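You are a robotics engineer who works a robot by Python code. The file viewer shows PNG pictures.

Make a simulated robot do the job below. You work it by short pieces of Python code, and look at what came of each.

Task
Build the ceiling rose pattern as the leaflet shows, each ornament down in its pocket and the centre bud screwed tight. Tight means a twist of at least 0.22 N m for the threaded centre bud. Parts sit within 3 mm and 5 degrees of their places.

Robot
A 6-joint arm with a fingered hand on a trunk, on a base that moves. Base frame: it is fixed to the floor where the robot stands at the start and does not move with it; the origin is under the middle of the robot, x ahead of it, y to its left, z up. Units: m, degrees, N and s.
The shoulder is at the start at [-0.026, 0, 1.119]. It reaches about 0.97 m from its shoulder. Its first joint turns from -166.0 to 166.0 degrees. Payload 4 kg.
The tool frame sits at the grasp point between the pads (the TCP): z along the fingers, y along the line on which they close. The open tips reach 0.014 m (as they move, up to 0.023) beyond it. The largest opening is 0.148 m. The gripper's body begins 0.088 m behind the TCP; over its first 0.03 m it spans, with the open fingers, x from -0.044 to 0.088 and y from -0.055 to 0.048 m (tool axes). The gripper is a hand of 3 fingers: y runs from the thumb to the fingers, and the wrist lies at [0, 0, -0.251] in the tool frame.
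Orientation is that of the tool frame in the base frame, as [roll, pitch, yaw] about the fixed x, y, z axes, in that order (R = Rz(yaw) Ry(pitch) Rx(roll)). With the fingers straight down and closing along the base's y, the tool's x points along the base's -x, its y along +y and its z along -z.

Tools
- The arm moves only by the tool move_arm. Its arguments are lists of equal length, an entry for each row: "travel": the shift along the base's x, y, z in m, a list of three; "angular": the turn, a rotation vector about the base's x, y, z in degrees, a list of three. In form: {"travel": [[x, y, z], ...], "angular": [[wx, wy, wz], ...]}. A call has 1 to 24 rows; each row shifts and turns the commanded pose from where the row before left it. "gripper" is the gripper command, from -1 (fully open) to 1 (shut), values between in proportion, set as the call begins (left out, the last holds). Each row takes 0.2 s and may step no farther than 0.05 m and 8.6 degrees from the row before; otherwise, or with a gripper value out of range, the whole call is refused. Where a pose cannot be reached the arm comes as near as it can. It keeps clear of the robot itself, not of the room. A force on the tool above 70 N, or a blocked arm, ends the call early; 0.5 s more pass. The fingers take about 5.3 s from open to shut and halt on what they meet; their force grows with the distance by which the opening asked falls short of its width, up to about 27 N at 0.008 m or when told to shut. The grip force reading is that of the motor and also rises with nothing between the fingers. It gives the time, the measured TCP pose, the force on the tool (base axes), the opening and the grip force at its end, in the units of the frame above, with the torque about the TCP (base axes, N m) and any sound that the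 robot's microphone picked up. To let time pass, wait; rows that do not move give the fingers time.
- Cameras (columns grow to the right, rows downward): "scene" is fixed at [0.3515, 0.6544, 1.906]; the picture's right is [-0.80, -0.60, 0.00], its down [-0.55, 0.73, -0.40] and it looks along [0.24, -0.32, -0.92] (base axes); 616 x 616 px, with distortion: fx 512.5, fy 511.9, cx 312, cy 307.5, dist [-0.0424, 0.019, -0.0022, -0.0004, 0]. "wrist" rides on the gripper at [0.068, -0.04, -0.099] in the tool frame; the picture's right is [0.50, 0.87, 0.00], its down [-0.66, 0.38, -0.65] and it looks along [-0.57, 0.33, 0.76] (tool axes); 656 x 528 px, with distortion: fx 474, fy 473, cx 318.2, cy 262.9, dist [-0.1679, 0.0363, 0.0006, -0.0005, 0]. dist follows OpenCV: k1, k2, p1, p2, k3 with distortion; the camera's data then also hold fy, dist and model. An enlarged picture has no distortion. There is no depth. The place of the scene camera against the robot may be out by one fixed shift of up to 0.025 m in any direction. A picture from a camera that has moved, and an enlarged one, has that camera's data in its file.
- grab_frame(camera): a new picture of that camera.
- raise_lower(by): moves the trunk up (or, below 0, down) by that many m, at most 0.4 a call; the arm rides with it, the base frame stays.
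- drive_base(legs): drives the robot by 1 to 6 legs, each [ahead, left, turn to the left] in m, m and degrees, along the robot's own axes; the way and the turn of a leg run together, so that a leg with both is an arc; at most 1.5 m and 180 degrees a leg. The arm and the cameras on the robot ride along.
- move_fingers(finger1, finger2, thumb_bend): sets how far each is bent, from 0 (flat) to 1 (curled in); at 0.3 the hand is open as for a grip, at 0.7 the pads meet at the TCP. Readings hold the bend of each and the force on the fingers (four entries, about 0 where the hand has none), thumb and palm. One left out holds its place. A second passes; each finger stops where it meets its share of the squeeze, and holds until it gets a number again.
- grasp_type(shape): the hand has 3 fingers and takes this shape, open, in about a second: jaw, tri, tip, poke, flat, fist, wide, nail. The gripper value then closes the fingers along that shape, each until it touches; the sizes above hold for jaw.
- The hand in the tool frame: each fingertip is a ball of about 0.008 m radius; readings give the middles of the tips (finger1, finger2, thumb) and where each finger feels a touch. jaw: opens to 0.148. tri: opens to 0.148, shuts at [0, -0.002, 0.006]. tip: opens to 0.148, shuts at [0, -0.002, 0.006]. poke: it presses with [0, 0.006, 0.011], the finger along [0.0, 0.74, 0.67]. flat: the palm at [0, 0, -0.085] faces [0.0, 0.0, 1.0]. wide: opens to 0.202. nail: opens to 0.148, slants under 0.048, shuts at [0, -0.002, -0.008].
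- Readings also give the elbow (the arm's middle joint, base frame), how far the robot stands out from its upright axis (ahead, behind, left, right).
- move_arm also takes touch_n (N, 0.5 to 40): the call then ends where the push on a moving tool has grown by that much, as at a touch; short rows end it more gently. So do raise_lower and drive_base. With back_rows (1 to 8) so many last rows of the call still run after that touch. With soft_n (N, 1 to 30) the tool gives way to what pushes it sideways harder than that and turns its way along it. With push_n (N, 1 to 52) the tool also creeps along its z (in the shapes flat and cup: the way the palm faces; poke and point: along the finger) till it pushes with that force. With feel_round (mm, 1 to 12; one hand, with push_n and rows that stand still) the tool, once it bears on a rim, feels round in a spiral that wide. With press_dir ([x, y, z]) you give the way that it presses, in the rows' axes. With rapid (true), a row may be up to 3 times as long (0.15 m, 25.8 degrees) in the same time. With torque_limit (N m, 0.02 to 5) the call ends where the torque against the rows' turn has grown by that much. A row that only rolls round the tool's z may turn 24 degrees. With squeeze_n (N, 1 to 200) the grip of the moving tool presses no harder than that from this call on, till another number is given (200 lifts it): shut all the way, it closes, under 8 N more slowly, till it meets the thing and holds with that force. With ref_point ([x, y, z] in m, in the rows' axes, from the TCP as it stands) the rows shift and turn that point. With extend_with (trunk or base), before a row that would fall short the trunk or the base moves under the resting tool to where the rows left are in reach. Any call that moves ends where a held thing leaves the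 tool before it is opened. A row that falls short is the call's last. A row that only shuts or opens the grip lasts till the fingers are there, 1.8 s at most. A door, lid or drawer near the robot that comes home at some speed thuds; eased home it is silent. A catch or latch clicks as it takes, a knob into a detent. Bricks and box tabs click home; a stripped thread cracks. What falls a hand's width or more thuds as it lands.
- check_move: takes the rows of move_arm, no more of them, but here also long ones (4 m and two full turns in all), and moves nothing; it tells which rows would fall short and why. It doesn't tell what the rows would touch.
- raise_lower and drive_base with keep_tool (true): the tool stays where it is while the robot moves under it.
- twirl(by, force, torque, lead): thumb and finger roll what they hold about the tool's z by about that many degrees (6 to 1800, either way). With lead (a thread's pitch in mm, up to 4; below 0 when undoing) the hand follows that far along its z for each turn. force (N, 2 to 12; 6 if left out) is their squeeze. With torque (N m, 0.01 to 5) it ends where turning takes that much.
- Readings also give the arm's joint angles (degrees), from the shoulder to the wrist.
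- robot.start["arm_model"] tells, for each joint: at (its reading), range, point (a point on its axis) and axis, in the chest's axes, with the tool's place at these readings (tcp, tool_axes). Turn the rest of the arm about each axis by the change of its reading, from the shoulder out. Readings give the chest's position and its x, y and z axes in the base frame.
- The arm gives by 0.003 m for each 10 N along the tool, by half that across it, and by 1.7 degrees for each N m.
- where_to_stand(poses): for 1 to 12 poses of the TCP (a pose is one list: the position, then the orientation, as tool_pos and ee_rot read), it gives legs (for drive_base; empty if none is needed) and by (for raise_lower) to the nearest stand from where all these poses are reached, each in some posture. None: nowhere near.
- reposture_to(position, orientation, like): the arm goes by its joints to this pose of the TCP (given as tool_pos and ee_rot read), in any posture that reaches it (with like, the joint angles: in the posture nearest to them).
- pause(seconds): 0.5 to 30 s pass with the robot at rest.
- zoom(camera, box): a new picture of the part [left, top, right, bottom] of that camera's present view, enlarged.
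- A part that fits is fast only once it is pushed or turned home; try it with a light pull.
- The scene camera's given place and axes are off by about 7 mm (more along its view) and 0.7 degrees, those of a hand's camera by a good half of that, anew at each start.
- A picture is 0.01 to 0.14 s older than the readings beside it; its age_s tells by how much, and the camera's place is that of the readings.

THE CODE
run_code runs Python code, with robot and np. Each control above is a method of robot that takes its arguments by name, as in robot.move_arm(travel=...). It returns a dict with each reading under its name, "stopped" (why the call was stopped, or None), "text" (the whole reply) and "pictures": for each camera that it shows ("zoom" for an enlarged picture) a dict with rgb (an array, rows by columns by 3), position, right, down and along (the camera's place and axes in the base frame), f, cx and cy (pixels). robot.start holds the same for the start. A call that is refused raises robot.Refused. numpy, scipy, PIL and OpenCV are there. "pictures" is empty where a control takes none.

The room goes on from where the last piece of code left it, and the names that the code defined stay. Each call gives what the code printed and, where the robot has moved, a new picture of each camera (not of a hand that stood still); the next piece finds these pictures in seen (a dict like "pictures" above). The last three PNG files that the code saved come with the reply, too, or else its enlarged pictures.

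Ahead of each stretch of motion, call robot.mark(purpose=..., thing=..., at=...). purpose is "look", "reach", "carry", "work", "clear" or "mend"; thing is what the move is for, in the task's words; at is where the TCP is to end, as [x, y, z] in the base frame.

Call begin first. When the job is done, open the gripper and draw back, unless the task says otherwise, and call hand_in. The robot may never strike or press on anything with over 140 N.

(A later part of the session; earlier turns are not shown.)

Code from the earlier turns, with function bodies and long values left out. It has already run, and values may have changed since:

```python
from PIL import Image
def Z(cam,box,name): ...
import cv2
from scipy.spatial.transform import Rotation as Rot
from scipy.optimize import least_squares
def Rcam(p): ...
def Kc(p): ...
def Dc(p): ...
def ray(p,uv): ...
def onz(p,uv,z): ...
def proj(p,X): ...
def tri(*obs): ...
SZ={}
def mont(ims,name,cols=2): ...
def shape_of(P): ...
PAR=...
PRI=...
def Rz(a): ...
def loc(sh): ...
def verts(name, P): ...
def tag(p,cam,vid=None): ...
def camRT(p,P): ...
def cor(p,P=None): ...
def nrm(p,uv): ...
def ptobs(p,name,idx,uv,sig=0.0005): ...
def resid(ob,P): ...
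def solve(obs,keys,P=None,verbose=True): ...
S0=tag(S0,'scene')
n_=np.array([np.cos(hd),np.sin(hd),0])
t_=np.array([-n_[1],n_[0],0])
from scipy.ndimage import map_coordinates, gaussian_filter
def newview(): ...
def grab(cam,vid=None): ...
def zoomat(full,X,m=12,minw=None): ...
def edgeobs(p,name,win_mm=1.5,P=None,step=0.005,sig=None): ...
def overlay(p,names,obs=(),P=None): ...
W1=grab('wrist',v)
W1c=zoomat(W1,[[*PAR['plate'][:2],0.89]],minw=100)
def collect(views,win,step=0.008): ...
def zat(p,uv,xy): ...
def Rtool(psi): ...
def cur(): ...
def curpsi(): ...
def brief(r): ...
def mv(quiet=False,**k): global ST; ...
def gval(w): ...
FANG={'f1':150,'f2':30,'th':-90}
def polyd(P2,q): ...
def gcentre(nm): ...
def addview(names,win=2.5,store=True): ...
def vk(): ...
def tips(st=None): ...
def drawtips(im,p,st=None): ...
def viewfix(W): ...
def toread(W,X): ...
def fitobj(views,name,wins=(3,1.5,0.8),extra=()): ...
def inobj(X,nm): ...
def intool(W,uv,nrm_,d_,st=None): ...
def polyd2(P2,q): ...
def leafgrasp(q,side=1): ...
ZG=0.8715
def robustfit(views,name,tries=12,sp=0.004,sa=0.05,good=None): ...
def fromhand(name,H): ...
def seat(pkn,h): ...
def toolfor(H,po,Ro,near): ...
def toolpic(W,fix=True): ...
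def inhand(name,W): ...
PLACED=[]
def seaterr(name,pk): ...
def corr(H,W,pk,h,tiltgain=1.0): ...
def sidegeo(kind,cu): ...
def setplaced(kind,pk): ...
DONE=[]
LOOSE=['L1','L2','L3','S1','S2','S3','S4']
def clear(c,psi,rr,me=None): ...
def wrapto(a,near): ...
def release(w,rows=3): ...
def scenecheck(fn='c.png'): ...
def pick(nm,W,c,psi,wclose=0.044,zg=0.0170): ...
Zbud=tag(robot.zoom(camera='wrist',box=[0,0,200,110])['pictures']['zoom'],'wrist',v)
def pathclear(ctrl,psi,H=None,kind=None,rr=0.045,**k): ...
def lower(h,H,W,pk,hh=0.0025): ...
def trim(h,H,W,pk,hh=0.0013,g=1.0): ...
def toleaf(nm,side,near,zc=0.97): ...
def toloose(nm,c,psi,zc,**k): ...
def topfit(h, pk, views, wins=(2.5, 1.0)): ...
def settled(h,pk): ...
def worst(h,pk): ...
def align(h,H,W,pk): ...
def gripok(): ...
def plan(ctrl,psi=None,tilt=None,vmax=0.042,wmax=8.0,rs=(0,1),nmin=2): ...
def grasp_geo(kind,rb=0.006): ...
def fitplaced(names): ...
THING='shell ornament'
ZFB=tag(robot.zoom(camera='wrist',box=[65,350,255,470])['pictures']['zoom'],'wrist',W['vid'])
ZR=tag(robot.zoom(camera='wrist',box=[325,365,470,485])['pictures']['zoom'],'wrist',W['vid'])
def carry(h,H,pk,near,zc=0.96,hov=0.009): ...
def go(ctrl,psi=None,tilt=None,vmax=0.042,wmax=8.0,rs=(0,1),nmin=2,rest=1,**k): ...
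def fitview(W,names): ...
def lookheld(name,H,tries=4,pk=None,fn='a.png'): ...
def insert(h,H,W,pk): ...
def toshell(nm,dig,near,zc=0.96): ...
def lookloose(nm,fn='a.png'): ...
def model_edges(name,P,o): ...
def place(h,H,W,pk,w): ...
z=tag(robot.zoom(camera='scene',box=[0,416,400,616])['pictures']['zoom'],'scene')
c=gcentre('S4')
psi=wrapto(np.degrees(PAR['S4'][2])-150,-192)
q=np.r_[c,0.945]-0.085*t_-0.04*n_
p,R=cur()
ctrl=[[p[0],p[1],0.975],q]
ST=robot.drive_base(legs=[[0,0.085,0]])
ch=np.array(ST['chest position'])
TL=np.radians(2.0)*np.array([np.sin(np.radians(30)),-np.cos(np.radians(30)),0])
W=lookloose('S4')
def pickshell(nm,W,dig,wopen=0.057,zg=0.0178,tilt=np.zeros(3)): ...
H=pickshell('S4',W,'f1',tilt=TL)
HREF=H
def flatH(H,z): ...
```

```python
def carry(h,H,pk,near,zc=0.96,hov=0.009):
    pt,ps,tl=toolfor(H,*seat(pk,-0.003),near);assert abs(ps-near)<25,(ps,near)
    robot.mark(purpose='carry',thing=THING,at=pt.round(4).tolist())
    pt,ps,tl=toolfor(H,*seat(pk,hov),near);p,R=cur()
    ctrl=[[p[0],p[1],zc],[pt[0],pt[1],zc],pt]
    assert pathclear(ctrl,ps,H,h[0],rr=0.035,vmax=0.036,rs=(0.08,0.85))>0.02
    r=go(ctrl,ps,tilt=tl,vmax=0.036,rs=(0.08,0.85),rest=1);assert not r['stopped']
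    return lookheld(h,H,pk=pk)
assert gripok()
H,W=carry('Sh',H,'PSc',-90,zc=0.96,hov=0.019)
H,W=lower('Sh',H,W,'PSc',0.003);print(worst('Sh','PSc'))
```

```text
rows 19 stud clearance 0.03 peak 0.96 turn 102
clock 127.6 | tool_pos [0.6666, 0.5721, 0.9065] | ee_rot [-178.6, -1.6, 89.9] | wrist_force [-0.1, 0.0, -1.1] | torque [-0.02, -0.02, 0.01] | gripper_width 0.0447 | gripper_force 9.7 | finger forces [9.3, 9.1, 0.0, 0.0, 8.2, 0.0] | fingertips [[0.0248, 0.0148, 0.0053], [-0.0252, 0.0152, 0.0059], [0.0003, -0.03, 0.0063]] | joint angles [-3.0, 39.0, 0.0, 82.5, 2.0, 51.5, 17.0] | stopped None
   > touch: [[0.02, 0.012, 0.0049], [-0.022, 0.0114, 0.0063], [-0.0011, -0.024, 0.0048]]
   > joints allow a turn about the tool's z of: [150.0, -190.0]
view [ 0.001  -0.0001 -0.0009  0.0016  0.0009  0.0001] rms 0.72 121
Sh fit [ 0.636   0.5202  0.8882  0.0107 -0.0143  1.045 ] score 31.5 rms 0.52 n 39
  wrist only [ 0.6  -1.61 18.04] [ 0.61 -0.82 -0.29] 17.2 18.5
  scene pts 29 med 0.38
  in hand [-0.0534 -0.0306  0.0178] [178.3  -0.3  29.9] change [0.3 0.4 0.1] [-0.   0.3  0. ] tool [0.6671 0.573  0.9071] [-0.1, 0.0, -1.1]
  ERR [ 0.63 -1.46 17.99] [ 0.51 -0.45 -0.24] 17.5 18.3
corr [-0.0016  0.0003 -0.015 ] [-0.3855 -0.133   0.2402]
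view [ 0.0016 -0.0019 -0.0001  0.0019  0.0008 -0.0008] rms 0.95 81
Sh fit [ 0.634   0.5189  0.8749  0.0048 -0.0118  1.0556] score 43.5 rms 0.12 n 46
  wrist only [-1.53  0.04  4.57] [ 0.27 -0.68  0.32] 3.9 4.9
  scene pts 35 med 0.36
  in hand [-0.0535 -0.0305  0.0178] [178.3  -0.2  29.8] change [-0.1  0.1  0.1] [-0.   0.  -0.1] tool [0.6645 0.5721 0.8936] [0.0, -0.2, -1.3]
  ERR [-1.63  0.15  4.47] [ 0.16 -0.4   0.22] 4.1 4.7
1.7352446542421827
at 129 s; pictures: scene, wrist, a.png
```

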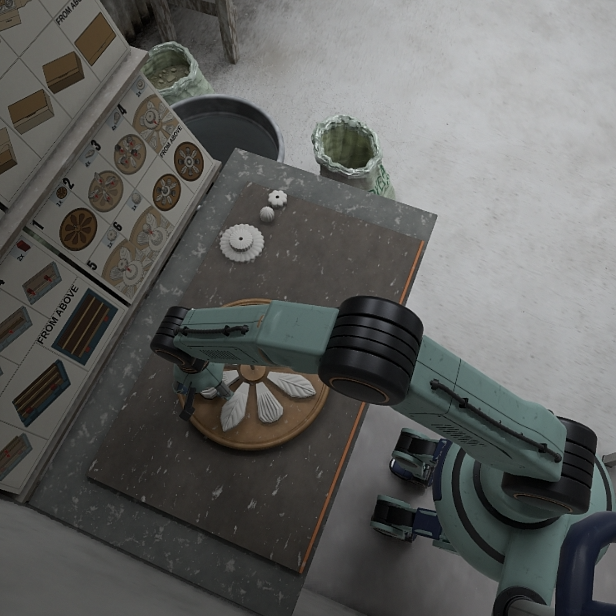

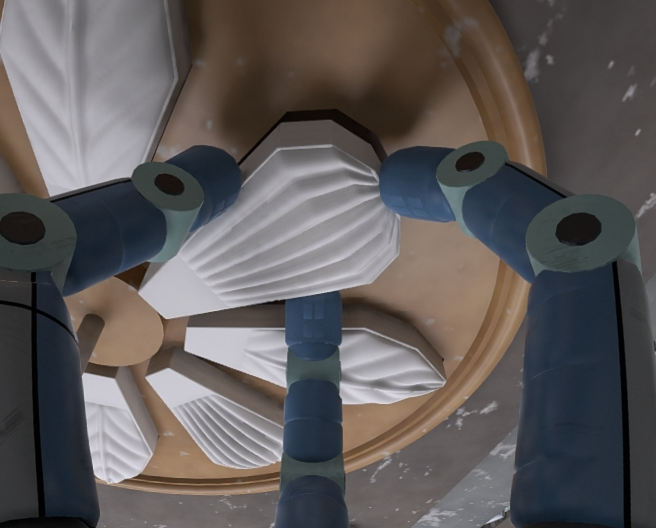

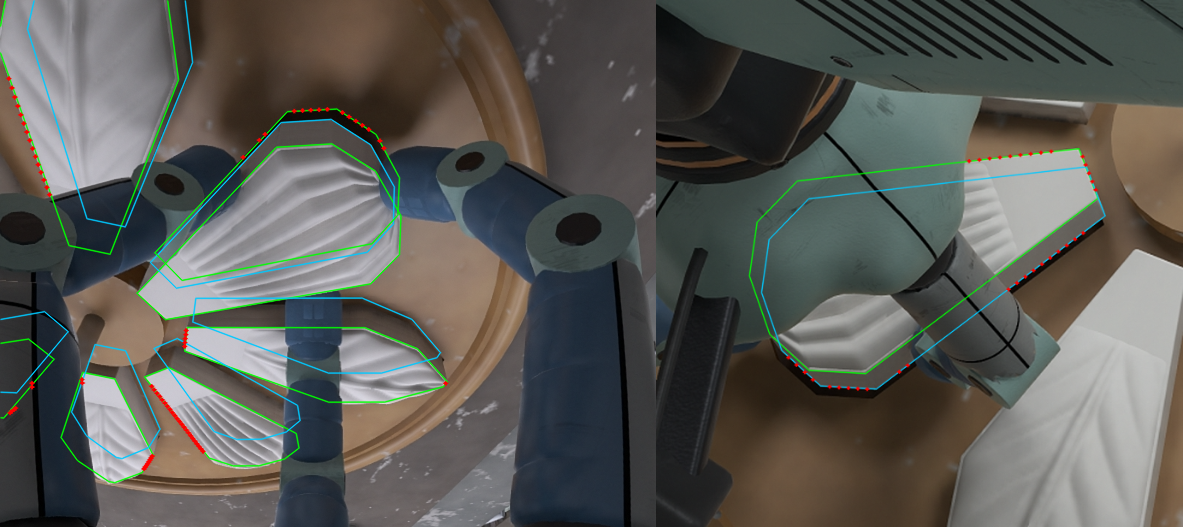

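```python
H,W=trim('Sh',H,W,'PSc',hh=0.002,g=0.9);print(worst('Sh','PSc'));assert worst('Sh','PSc')<1.3
insert('Sh',H,W,'PSc')
# round parts, from saved views
print('F',tri((cor(ZFB),(187.5,272)),(cor(SZ['F']),(948-616,173.5))),PAR['ptF'])
print('R',tri((cor(ZR),(877.5-656,394)),(cor(SZ['R']),(298,270))),PAR['ptR'])
print('B',tri((cor(Zbud),(181,136)),(cor(SZ['F']),(835-616,298))),tri((cor(ZFB),(493,399)),(cor(SZ['F']),(835-616,298))))
```

```text
trim [ 0.0009  0.0012 -0.0024] [-0.      0.     -0.2198]
view [-0.     -0.0009  0.0002  0.0015 -0.0004  0.0009] rms 0.84 67
Sh fit [ 0.6344  0.5209  0.8721 -0.0003 -0.0119  1.0504] score 44.8 rms 0.11 n 47
  wrist only [0.39 0.39 1.8 ] [-0.02 -0.68  0.02] 1.1 2.1
  scene pts 30 med 0.33
  in hand [-0.0534 -0.0309  0.0179] [178.3  -0.3  30.2] change [ 0.1 -0.5  0.1] [ 0.  -0.1  0.4] tool [0.6653 0.574  0.8909] [-0.6, 0.2, -0.5]
  ERR [0.32 0.45 1.62] [ 0.16 -0.24 -0.15] 1.4 1.8
0.6935038049822267
clock 130.6 | tool_pos [0.6646, 0.5734, 0.886] | ee_rot [-178.8, -1.4, 90.1] | wrist_force [-0.7, 0.3, 0.1] | torque [0.0, 0.0, -0.04] | gripper_width 0.0441 | gripper_force 10.2 | finger forces [8.7, 9.8, 0.0, 0.0, 8.3, 0.0] | fingertips [[0.0248, 0.0148, 0.0053], [-0.0255, 0.0154, 0.0052], [0.0003, -0.03, 0.0063]] | joint angles [-3.2, 40.8, 0.0, 83.2, 1.6, 48.9, 17.1] | stopped None
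   > touch: [[0.0201, 0.0121, 0.0047], [-0.0216, 0.0119, 0.0062], [-0.0009, -0.0252, 0.0056]]
   > joints allow a turn about the tool's z of: [150.0, -190.0]
view [ 0.0003 -0.0005  0.0007  0.0021  0.0007 -0.0012] rms 0.91 56
  inserted [-0.05 -0.28 -4.41] [ 0.09 -0.31 -0.17] -4.7 -4.3 slip in hand mm 0.15
F (array([0.8496, 0.1221, 0.8683]), [0.0002, 0.0002]) [0.8497 0.1218 0.8681]
R (array([0.8397, 0.2682, 0.8765]), [0.0001, 0.0001]) [0.8401 0.2683 0.8761]
B (array([0.8389, 0.1748, 0.8879]), [0.0002, 0.0002]) (array([0.8386, 0.1755, 0.8886]), [0.0003, 0.0003])
at 131 s; pictures: scene, wrist, a.png, b.png
```

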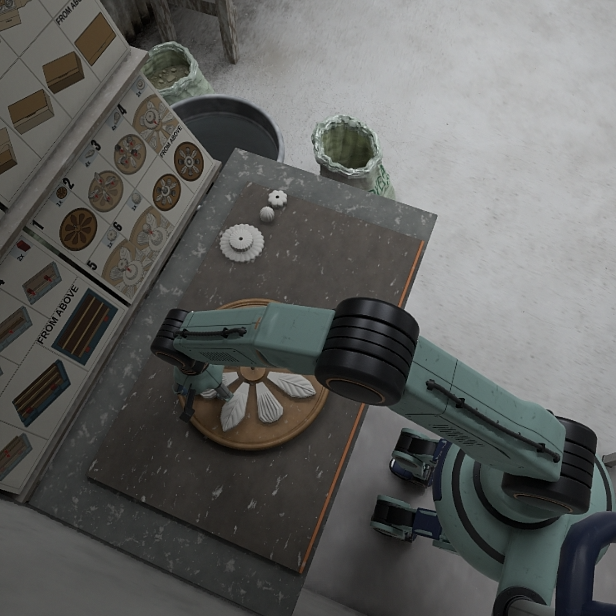

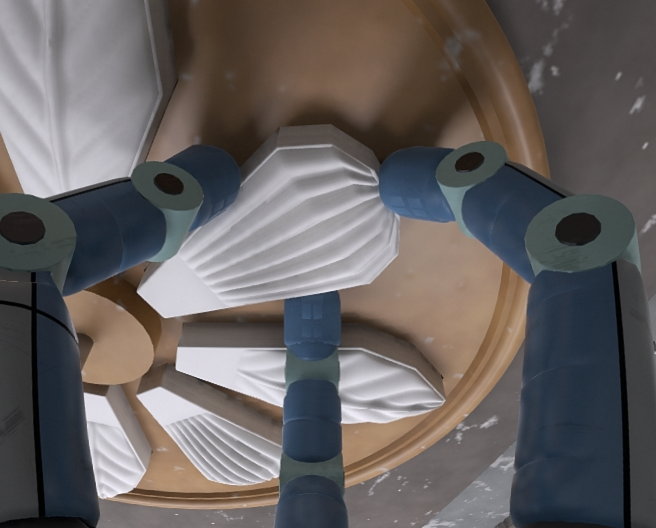

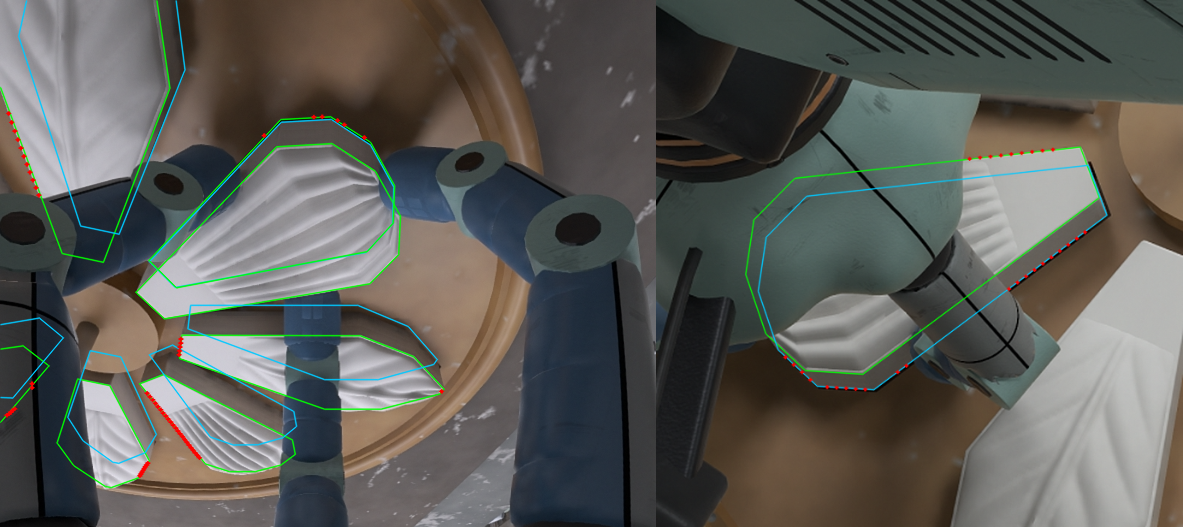

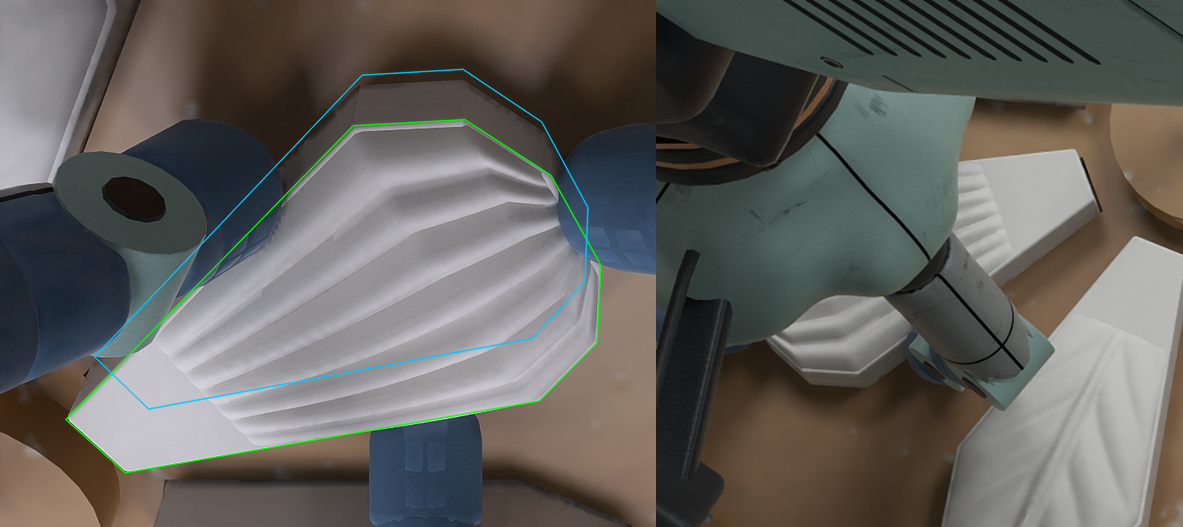

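```python
zl=tag(robot.zoom(camera='scene',box=[165,137,213,185])['pictures']['zoom'],'scene')
zl2=tag(robot.zoom(camera='scene',box=[179,151,199,171])['pictures']['zoom'],'scene')
zl3=tag(robot.zoom(camera='scene',box=[108,245,152,289])['pictures']['zoom'],'scene')
zl4=tag(robot.zoom(camera='scene',box=[133,213,177,257])['pictures']['zoom'],'scene')
br=lambda im:np.uint8(np.clip(im*1.9,0,255))
mont([br(zl['rgb']),br(zl2['rgb']),br(zl3['rgb']),br(zl4['rgb'])],'a.png');print(zl['f'],zl2['f'])
def ortho(p,c,z,half,n=600):
    g=np.linspace(-half,half,n);X,Y=np.meshgrid(c[0]+g,c[1]-g);uv=proj(cor(p),np.c_[X.ravel(),Y.ravel(),np.full(n*n,z)]).reshape(n,n,2).astype(np.float32)
    return cv2.remap(np.ascontiguousarray(p['rgb']),uv[...,0],uv[...,1],cv2.INTER_LINEAR)
zR=zoomat(S0,[PAR['ptR']],minw=64);zF=zoomat(S0,[PAR['ptF']],minw=56)
mont([ortho(zR,PAR['ptR'],0.8755,0.06),ortho(zR,PAR['ptR'],0.8595,0.06),ortho(zF,PAR['ptF'],0.8665,0.03),ortho(zF,[0.8389,0.175],0.872,0.03)],'b.png')
```

```text
6500.8 7868.7
at 131 s; pictures: a.png, b.png
```

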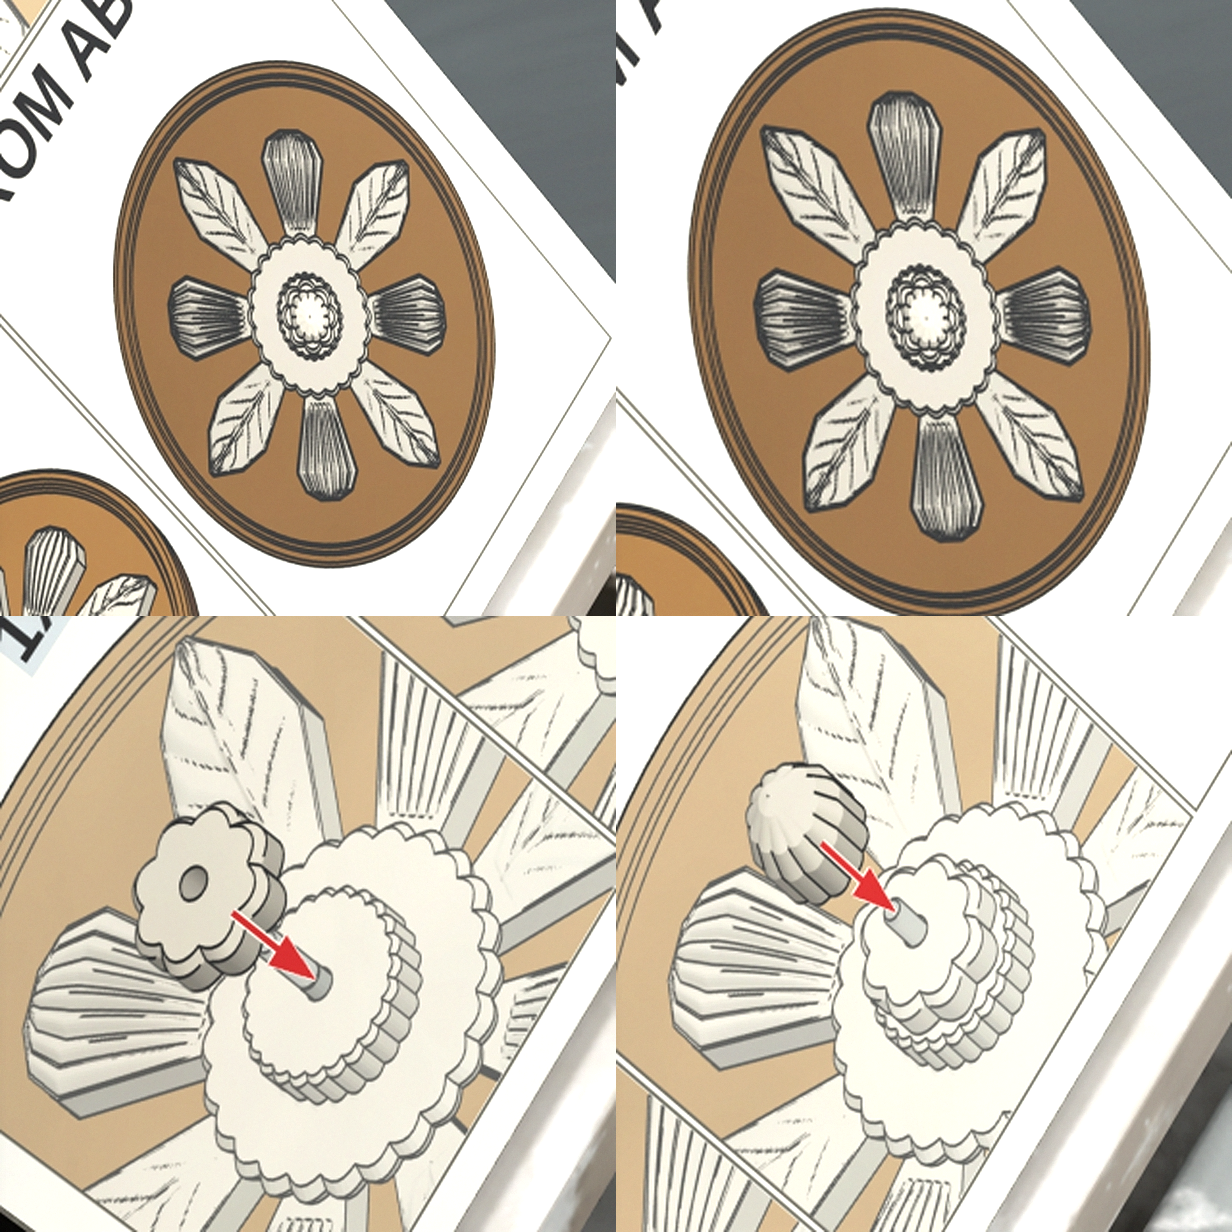

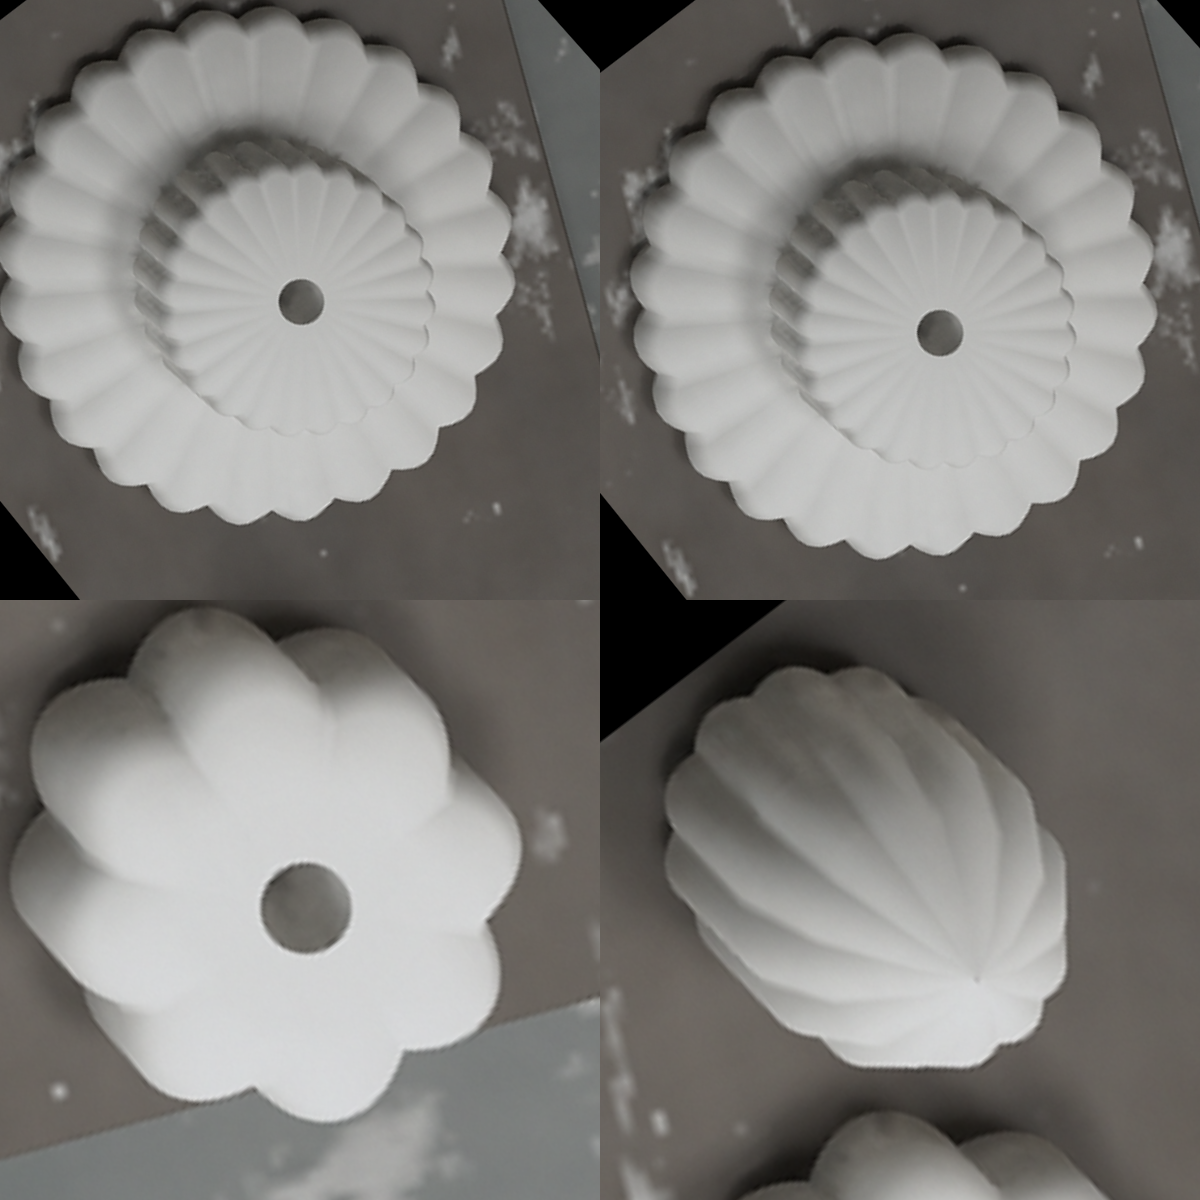

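```python
src=np.float32([(1045-616,129),(763-616,127),(806-616,511),(1083-616,497)]);sc_=7
dst=np.float32([(139,0),(0,-139),(-139,0),(0,139)])*sc_+500
Hm=cv2.getPerspectiveTransform(src,dst);rect=cv2.warpPerspective(br(zl2['rgb']),Hm,(1000,1000),flags=cv2.INTER_CUBIC)
def phase(im,c,r,n,a0=0,a1=360):
    th=np.radians(np.arange(a0,a1,0.25));g=map_coordinates(im[...,1].astype(float),[c[1]-r*np.sin(th),c[0]+r*np.cos(th)],order=1);g-=g.mean();f=(g*np.exp(1j*n*th)).mean()
    return round(np.degrees(np.angle(f))/n,1),round(abs(f),1)
for r_ in (48,50,52,54): print('leaflet R',r_,phase(rect,(500,500),r_*sc_,24))
for r_ in (18,19,20,21,22,23): print('leaflet F',r_,phase(rect,(500,500),r_*sc_,8))
im=rect.copy()
for a in range(0,180,45):
    d=np.array([np.cos(np.radians(a)),np.sin(np.radians(a))])*490;cv2.line(im,tuple(np.int32(500-d)),tuple(np.int32(500+d)),(255,0,0),1)
Image.fromarray(im).save('a.png')
oR=ortho(zR,PAR['ptR'],0.858,0.06);oF=ortho(zF,PAR['ptF'],0.8665,0.03)
print('R',[phase(oR,(299.5,299.5),r_*5,24,-135,45) for r_ in (50,51)],'F',[phase(oF,(299.5,299.5),r_*10,8,-135,45) for r_ in (20,21)])
# thread pitch
a=proj(cor(W1c),[[*(PAR['ptT'][:2]+d*0.004),z_] for d in [(cor(W1c)['position'][:2]-PAR['ptT'][:2])/np.linalg.norm(cor(W1c)['position'][:2]-PAR['ptT'][:2])] for z_ in np.linspace(0.912,0.930,361)])
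g=map_coordinates(W1c['rgb'][...,1].astype(float),[a[:,1],a[:,0]],order=1);g-=gaussian_filter(g,25);fr=np.linspace(0.4,2,300);print('pitch',1/fr[np.argmax([abs((g*np.exp(2j*np.pi*f*np.linspace(0,18,361))).sum()) for f in fr])])
```

```text
leaflet R 48 (np.float64(-0.1), np.float64(23.7))
leaflet R 50 (np.float64(-0.3), np.float64(6.2))
leaflet R 52 (np.float64(7.2), np.float64(13.6))
leaflet R 54 (np.float64(-7.5), np.float64(20.4))
leaflet F 18 (np.float64(-0.6), np.float64(28.1))
leaflet F 19 (np.float64(0.4), np.float64(27.2))
leaflet F 20 (np.float64(-0.2), np.float64(20.1))
leaflet F 21 (np.float64(1.1), np.float64(6.3))
leaflet F 22 (np.float64(-22.2), np.float64(9.9))
leaflet F 23 (np.float64(22.5), np.float64(16.7))
R [(np.float64(-4.6), np.float64(13.3)), (np.float64(-4.4), np.float64(28.4))] F [(np.float64(12.5), np.float64(20.1)), (np.float64(12.8), np.float64(27.2))]
pitch 1.2479131886477461
at 131 s; pictures: a.png
```

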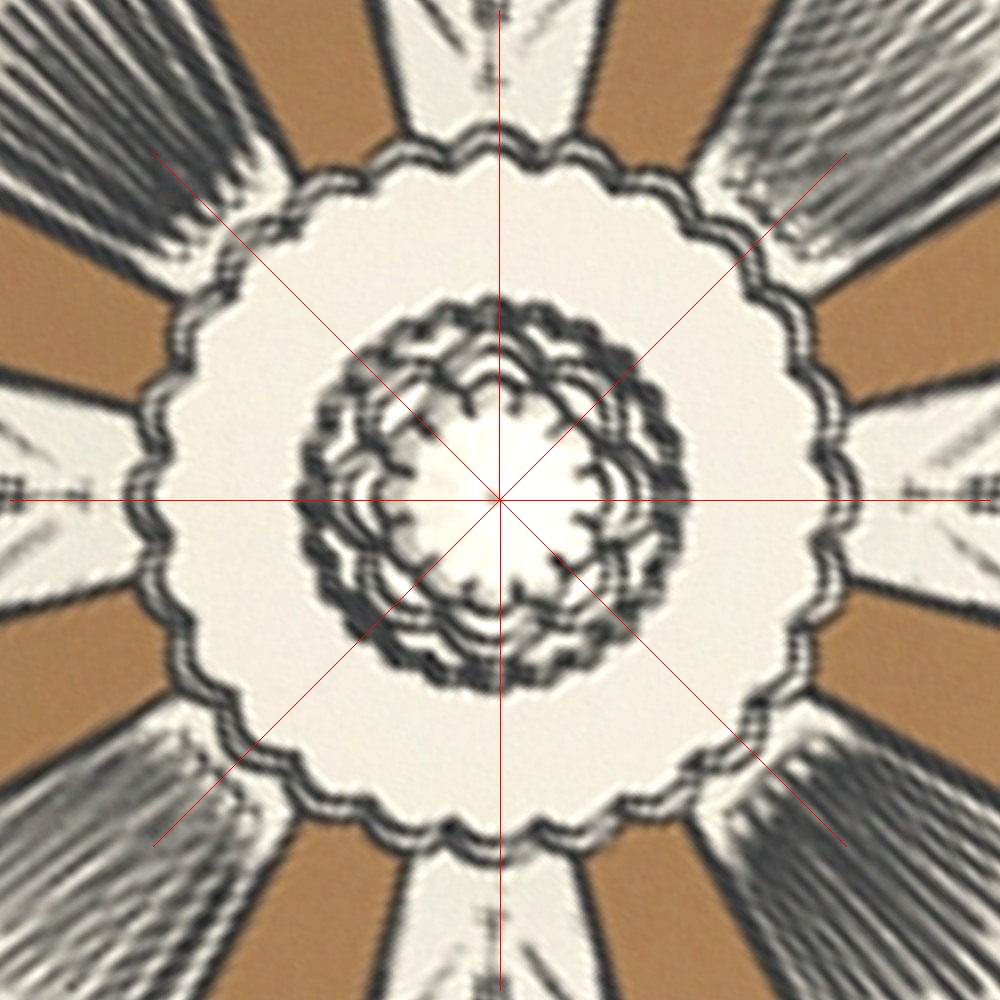

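```python
Rc=PAR['ptR'][:2];d=cor(ZR)['position'][:2]-Rc;d/=np.linalg.norm(d)
print('hub base',zat(ZR,(900-656,201),Rc+d*0.027)[2]-0.8544,'hub top edge',zat(ZR,(897-656,285),Rc+d*0.027)[2]-0.8544)
Fc=PAR['ptF'][:2];d=cor(ZFB)['position'][:2]-Fc;d/=np.linalg.norm(d)
print('F side',zat(ZFB,(270,141),Fc+d*0.022)[2]-0.8544,zat(ZFB,(250,205),Fc+d*0.022)[2]-0.8544)
release(0.053,rows=2);assert settled('Sh','PSc');setplaced('S','PSc')
THING='large rosette ornament'
robot.mark(purpose='reach',thing=THING,at=[*Rc.round(4),0.877])
q=np.r_[Rc,0.945]+0.23*t_-0.01*n_;p,R=cur()
ctrl=[[p[0],p[1],0.975],q];assert pathclear(ctrl,-90,rr=0.035)>0.015
r=go(ctrl,-90,rest=0)
ST=robot.drive_base(legs=[[0,-0.23,0]]);brief(ST)
ch=np.array(ST['chest position']); print(ch@n_+0.056,ch@t_)
fitplaced(DONE);z=scenecheck()
```

```text
hub base 0.008937926098671056 hub top edge 0.020842832896159846
F side -5.6314377997579435e-05 0.012125899312021016
clock 132.1 | tool_pos [0.6652, 0.5724, 0.8862] | ee_rot [-178.6, -1.3, 90.0] | wrist_force [-0.4, -0.1, 0.6] | torque [-0.01, 0.0, -0.01] | gripper_width 0.0511 | gripper_force 0.0 | finger forces [0.1, 0.0, 0.0, 0.0, 0.1, 0.1] | fingertips [[0.0277, 0.0168, 0.0058], [-0.0293, 0.0171, 0.0064], [0.0001, -0.0334, 0.0058]] | joint angles [-3.2, 40.7, 0.0, 83.2, 1.6, 49.0, 17.1] | stopped None
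   > joints allow a turn about the tool's z of: [150.0, -190.0]
view [ 0.0011 -0.0009 -0.0002  0.0022  0.0006 -0.0006] rms 0.84 55
  settled [-0.27 -0.16 -5.28] [-0.1   0.05  0.22] -5.3 -5.2 rms 0.17 38
rows 6 stud clearance 0.06 peak 0.952 turn 0
clock 133.9 | tool_pos [0.7677, 0.487, 0.9456] | ee_rot [179.6, -0.1, 90.2] | wrist_force [0.5, -0.3, 0.6] | torque [0.01, 0.0, 0.0] | gripper_width 0.0526 | gripper_force 0.0 | finger forces [0.0, 0.0, 0.0, 0.0, 0.0, 0.0] | fingertips [[0.0295, 0.0175, 0.0058], [-0.0287, 0.0172, 0.0059], [-0.0004, -0.0356, 0.0054]] | joint angles [6.2, 47.8, 0.0, 57.7, 0.9, 66.2, 8.4] | stopped None
   > joints allow a turn about the tool's z of: [160.0, -180.0]
clock 136.4 | tool_pos [0.8283, 0.2632, 0.9448] | ee_rot [179.6, 0.0, 90.1] | wrist_force [0.3, -0.4, 0.6] | torque [0.03, 0.01, -0.03] | gripper_width 0.0526 | gripper_force 0.1 | finger forces [0.0, 0.0, 0.0, 0.0, 0.0, 0.0] | fingertips [[0.0295, 0.0175, 0.0058], [-0.0287, 0.0172, 0.0059], [-0.0004, -0.0356, 0.0054]] | joint angles [6.2, 47.9, 0.0, 57.6, 1.0, 66.2, 8.4] | stopped None
0.2341753086030036 0.10847935012814387
  settled [-0.12  0.78 -2.87] [-0.01  0.11 -0.02] -2.9 -2.7 rms 0.11 49
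L_PLc flat fit [-0.44  0.32 -4.7 ] [ 0.    0.   -0.08] 0.18
  settled [ 0.18 -0.53 -3.04] [-0.12  0.35  0.16] -3.3 -2.6 rms 0.11 49
L_PLd flat fit [-0.04 -0.04 -4.7 ] [-0.    0.    0.16] 0.19
  settled [-0.08 -0.89 -2.77] [ 0.15 -0.03  0.18] -2.8 -2.7 rms 0.2 54
L_PLa flat fit [ 0.64 -0.47 -4.7 ] [ 0.   -0.    0.12] 0.24
  settled [-0.61 -0.09 -3.02] [0.01 0.27 0.03] -3.2 -2.7 rms 0.18 54
L_PLb flat fit [-0.   -0.51 -4.7 ] [-0.    0.    0.12] 0.21
  settled [-0.61 -0.56 -3.42] [ 0.19  0.13 -0.16] -3.5 -3.3 rms 0.16 29
S_PSb flat fit [-0.04 -0.6  -4.7 ] [ 0.    0.   -0.17] 0.19
  settled [ 0.11 -0.81 -3.17] [ 0.01  0.1  -0.9 ] -3.2 -3.1 rms 0.13 43
S_PSa flat fit [ 0.31 -0.27 -4.7 ] [-0.    0.   -0.86] 0.28
  settled [ 0.18  0.48 -2.62] [-0.03  0.35  0.07] -2.8 -2.3 rms 0.22 57
S_PSd flat fit [-0.41  0.52 -4.7 ] [-0.    0.    0.07] 0.25
  settled [ 0.08  1.48 -1.96] [-0.01 -1.09  0.67] -3.0 -1.4 rms 0.2 48
S_PSc flat fit [ 0.05  0.53 -4.68] [-0.   -0.01  0.27] 0.4
at 136 s; pictures: scene, wrist, b.png, c.png
```

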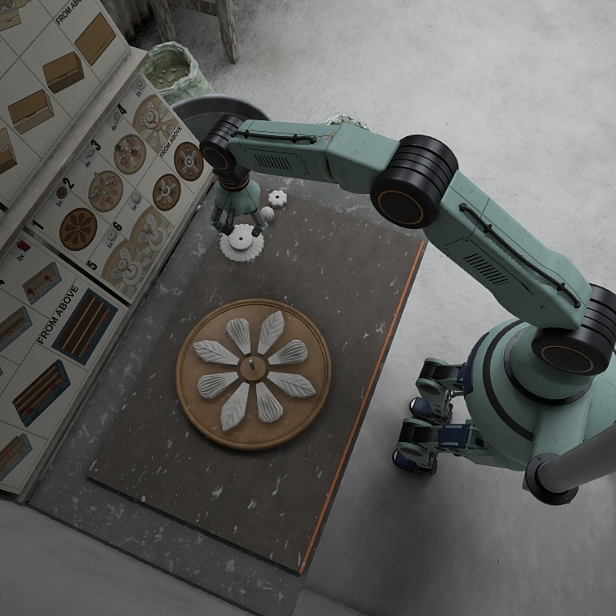

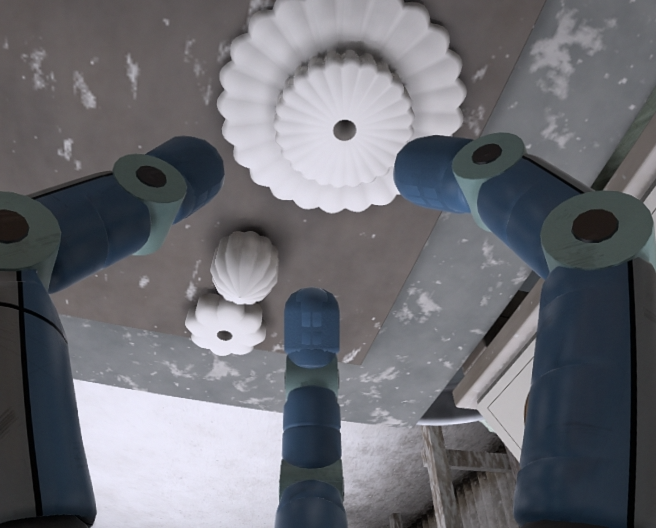

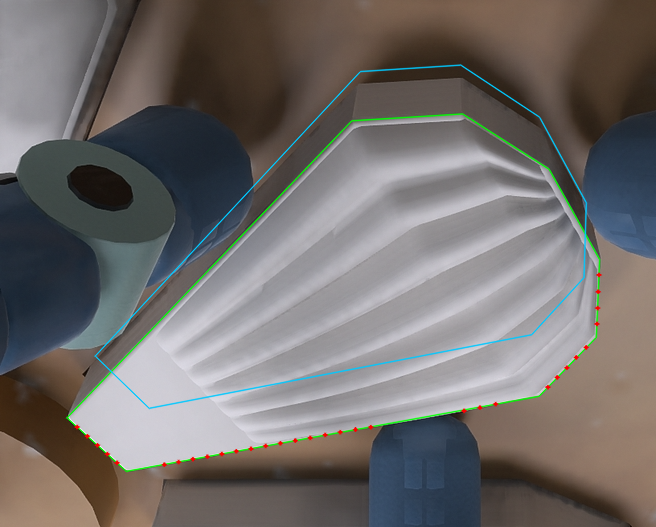

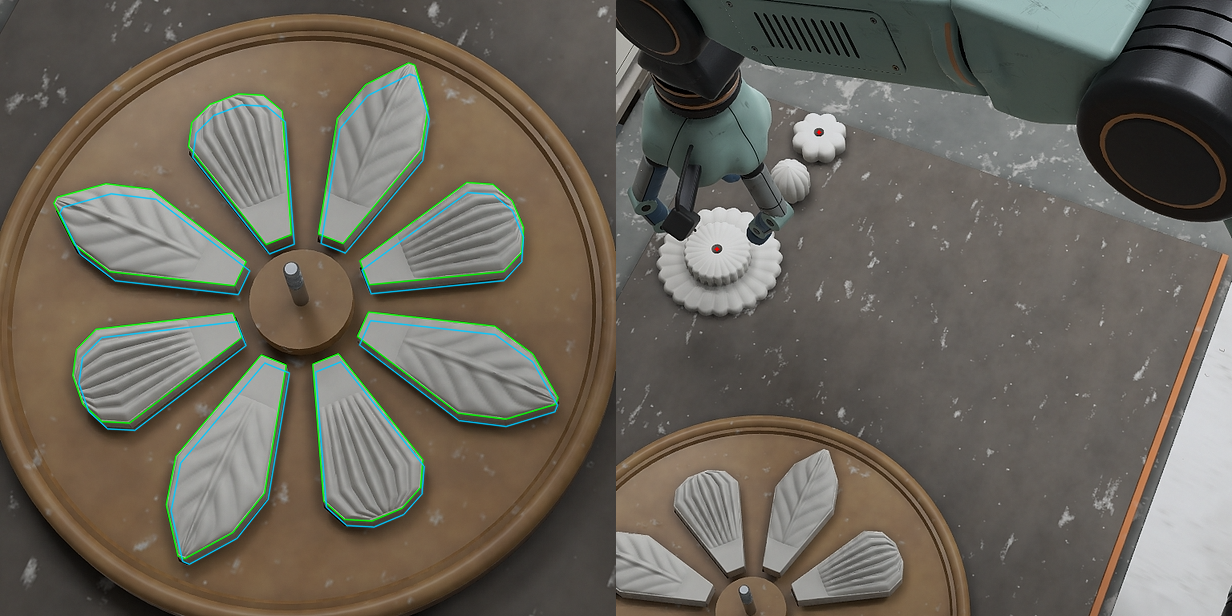

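```python
def holefit(p,X,rad=0.0045,win=0.003):
    # centre of a horizontal dark circle at height X[2]
    X=np.array(X,float);c=cor(p);im=gaussian_filter(p['rgb'][...,1].astype(float),1.0)
    for w in (win,0.0012):
        pts=[]
        for a in np.linspace(0,2*np.pi,48,endpoint=False):
            rs=np.linspace(rad-w,rad+w,81);e=np.array([np.cos(a),np.sin(a),0]);uv=proj(c,X+rs[:,None]*e)
            g=np.gradient(map_coordinates(im,[uv[:,1],uv[:,0]],order=1));pts.append(X+rs[np.argmax(g)]*e)
        pts=np.array(pts);s=least_squares(lambda x:(np.linalg.norm(pts[:,:2]-x[:2],axis=1)-x[2])*1e4,[*X[:2],rad],loss='cauchy',x_scale=1e-3);X[:2]=s.x[:2]
    return X,s.x[2],np.median(np.abs(s.fun))/10
def drawc(im,p,X,rad,col=(0,255,0)):
    a=np.linspace(0,2*np.pi,72);u=proj(cor(p),np.array(X)+rad*np.c_[np.cos(a),np.sin(a),0*a]);cv2.polylines(im,[np.int32(u*16)],True,col,1,cv2.LINE_AA,4);return im
def wview():
    v=newview();PAR['v%d'%v][0]=0.0008;return grab('wrist',v)
def lookhole(X,fn='a.png'):
    W=wview();z=zoomat(W,[X],minw=110);Xh,rad,md=holefit(z,X);p,R=toolpic(W)
    print('hole',Xh,'r',round(rad*1000,2),'res',round(md,3),'vs guess',((Xh-X)*1000).round(1),'tool',p);Image.fromarray(drawc(z['rgb'].copy(),z,Xh,rad)).save(fn);return W,Xh
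zc_=zoomat(S0,[[*PAR['plate'][:2],0.88]],minw=75);Image.fromarray(br(zc_['rgb']*0.75)).save('c.png')
W,Xh=lookhole(PAR['ptR']);assert np.linalg.norm(Xh-PAR['ptR'])<0.003
tg=np.r_[Rc,PAR['zb'][0]+0.0245]
r=go([[*Rc,0.925],tg],-90,nmin=7,gripper=gval(0.067))
W,Xh=lookhole(PAR['ptR']);p,R=toolpic(W);d=np.r_[Xh[:2],PAR['zb'][0]+0.0232]-p;d[2]=PAR['zb'][0]+0.0232-(p[2]+r['tool_pos'][2])/2;print(d);assert np.linalg.norm(d)<0.005
r=mv(travel=[d*0.8,[0,0,0]],angular=[[0,0,0]]*2,gripper=gval(0.042),squeeze_n=10)
W,Xh=lookhole(PAR['ptR'])
zs=zoomat(S0,[PAR['ptR']],minw=64);Image.fromarray(drawc(zs['rgb'].copy(),zs,[*Rc,0.858],0.052)).save('b.png')
```

```text
hole [0.8397 0.2671 0.8761] r 4.56 res 0.008 vs guess [-0.4 -1.1  0. ] tool [0.8287 0.263  0.9456]
clock 138.0 | tool_pos [0.8388, 0.2688, 0.8807] | ee_rot [179.6, 0.0, 90.1] | wrist_force [-0.1, 0.2, 0.4] | torque [-0.03, -0.02, 0.0] | gripper_width 0.0661 | gripper_force 0.0 | finger forces [0.1, 0.1, 0.1, 0.0, 0.0, 0.0] | fingertips [[0.0352, 0.0205, 0.0063], [-0.0352, 0.0206, 0.0059], [-0.0005, -0.0415, 0.0061]] | joint angles [6.0, 55.2, 0.0, 54.1, 0.9, 62.4, 8.6] | stopped None
   > joints allow a turn about the tool's z of: [160.0, -180.0]
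hole [0.8391 0.2668 0.8761] r 4.54 res 0.014 vs guess [-1.  -1.5  0. ] tool [0.8397 0.2673 0.8797]
[-0.0007 -0.0005 -0.0025]
clock 138.9 | tool_pos [0.8391, 0.268, 0.8765] | ee_rot [-179.9, -0.1, 90.2] | wrist_force [0.3, -0.3, -0.1] | torque [0.0, -0.02, -0.03] | gripper_width 0.0516 | gripper_force 9.9 | finger forces [7.8, 7.7, 0.0, 0.0, 7.1, 0.0] | fingertips [[0.0288, 0.0161, 0.0052], [-0.0293, 0.0165, 0.0052], [-0.0001, -0.0314, 0.0049]] | joint angles [6.0, 55.7, 0.0, 53.6, 1.1, 62.9, 8.5] | stopped None
   > touch: [[0.0242, 0.013, 0.0045], [-0.0238, 0.0138, 0.0048], [0.0002, -0.0277, 0.0047]]
   > joints allow a turn about the tool's z of: [160.0, -180.0]
hole [0.8386 0.2689 0.8761] r 4.53 res 0.004 vs guess [-1.6  0.7  0. ] tool [0.8395 0.2693 0.8765]
at 139 s; pictures: scene, wrist, c.png, a.png, b.png
```

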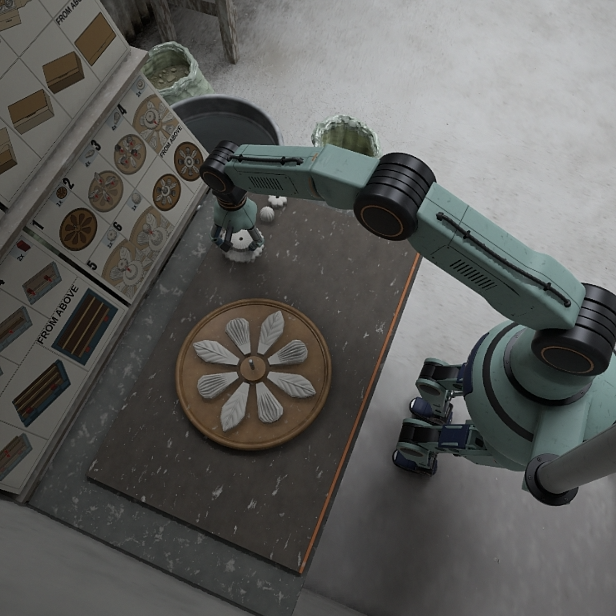

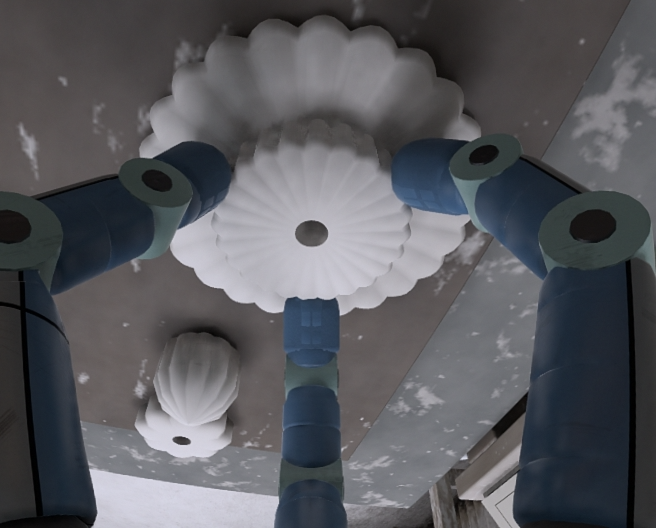

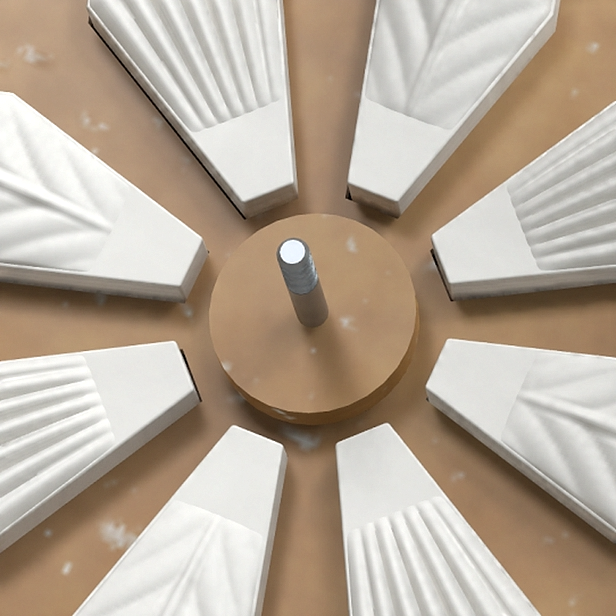

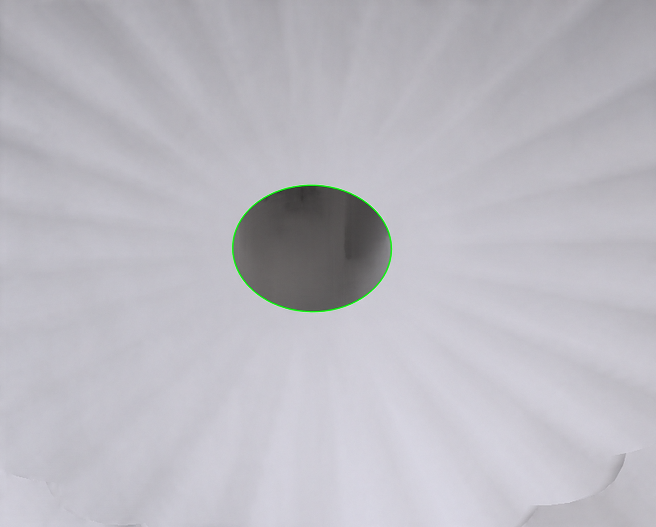

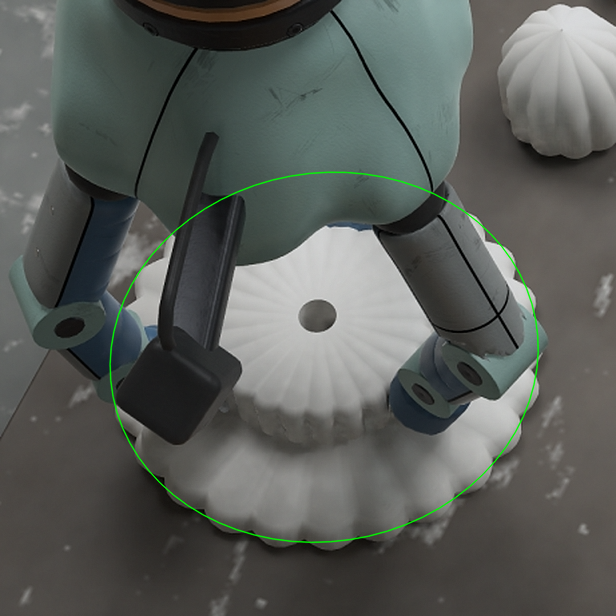

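```python
Xs,rad,md=holefit(zs,PAR['ptR']);print('scene hole',Xs,rad,md)
p,R=toolpic(W);HR=R.inv().apply(Xh-p);print('hole in hand',HR)
o_=ortho(W,Xh,0.858,0.06);ph=[phase(o_,(299.5,299.5),r_*5,24,75,165) for r_ in (50.5,51.5)];print(ph)
o2=ortho(W,Xh,0.8755,0.06);print([phase(o2,(299.5,299.5),r_*5,24) for r_ in (20,24)])
psR=R.as_euler('xyz',degrees=True)[2]-180+(np.degrees(PAR['plate'][2])-15-np.mean([a for a,b in ph]));print(psR)
STUD=np.r_[(PAR['ptT'][:2]+PAR['plate'][:2])/2,PAR['ptT'][2]];print(STUD,PAR['ptT'])
assert abs(psR+86)<4
robot.mark(purpose='carry',thing=THING,at=[*STUD[:2].round(4),0.9045])
pt=STUD+[0,0,0.022+0.008]-Rtool(psR).apply(HR);p,R=cur()
r=go([[p[0],p[1],1.0],[pt[0],pt[1],1.0],pt],psR,vmax=0.036)
def lookround(Hh,fn='a.png',rout=0.052,dz=-0.018):
    W=grab('wrist',newview());ep=fitview(W,PLACED);p,R=toolpic(W);X=p+R.apply(Hh);z=zoomat(W,[X],minw=110);Xh,rad,md=holefit(z,X)
    print('tool',p,'hole-stud',((Xh-STUD)*1000).round(1),'slip',((Xh-X)*1000).round(1),'r',round(rad*1000,2),'tilt',np.degrees(R.apply([0,0,1])[:2]).round(2))
    zs=zoomat(S0,[Xh],minw=70);im=drawc(zs['rgb'].copy(),zs,[*STUD[:2],Xh[2]+dz],rout)
    mont([overlay(W,PLACED,ep)[:527],cv2.resize(im,(527,527))],fn);return W,Xh,zs
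W,Xh,zs=lookround(HR)
```

```text
scene hole [0.8396 0.2682 0.8761] 0.00455673914930979 0.038526244002748664
hole in hand [-0.0004 -0.0009  0.0004]
[(np.float64(-2.9), np.float64(16.5)), (np.float64(-3.2), np.float64(15.7))]
[(np.float64(3.6), np.float64(1.1)), (np.float64(3.8), np.float64(1.2))]
-86.7112847627101
[0.6175 0.4908 0.9327] [0.6174 0.4908 0.9327]
clock 142.3 | tool_pos [0.6182, 0.491, 0.9638] | ee_rot [179.9, -0.1, 93.1] | wrist_force [-0.3, 0.1, -1.0] | torque [0.03, 0.02, 0.01] | gripper_width 0.051 | gripper_force 9.3 | finger forces [7.9, 8.2, 0.0, 0.0, 7.6, 0.1] | fingertips [[0.0284, 0.0163, 0.0057], [-0.0277, 0.0161, 0.0055], [0.0002, -0.0326, 0.0052]] | joint angles [-22.2, 30.1, 0.0, 89.7, -3.6, 52.8, 36.0] | stopped None
   > touch: [[0.0244, 0.0127, 0.0057], [-0.0245, 0.0143, 0.0043], [0.0002, -0.0263, 0.0052]]
   > joints allow a turn about the tool's z of: [130.0, -210.0]
view [ 0.001  -0.0004 -0.0008  0.0011  0.0003 -0.0005] rms 0.57 106
tool [0.6188 0.4927 0.964 ] hole-stud [ 0.1  1.7 30.9] slip [-0.3  0.2  0. ] r 4.53 tilt [-0.14  0.14]
at 142 s; pictures: scene, wrist, a.png
```

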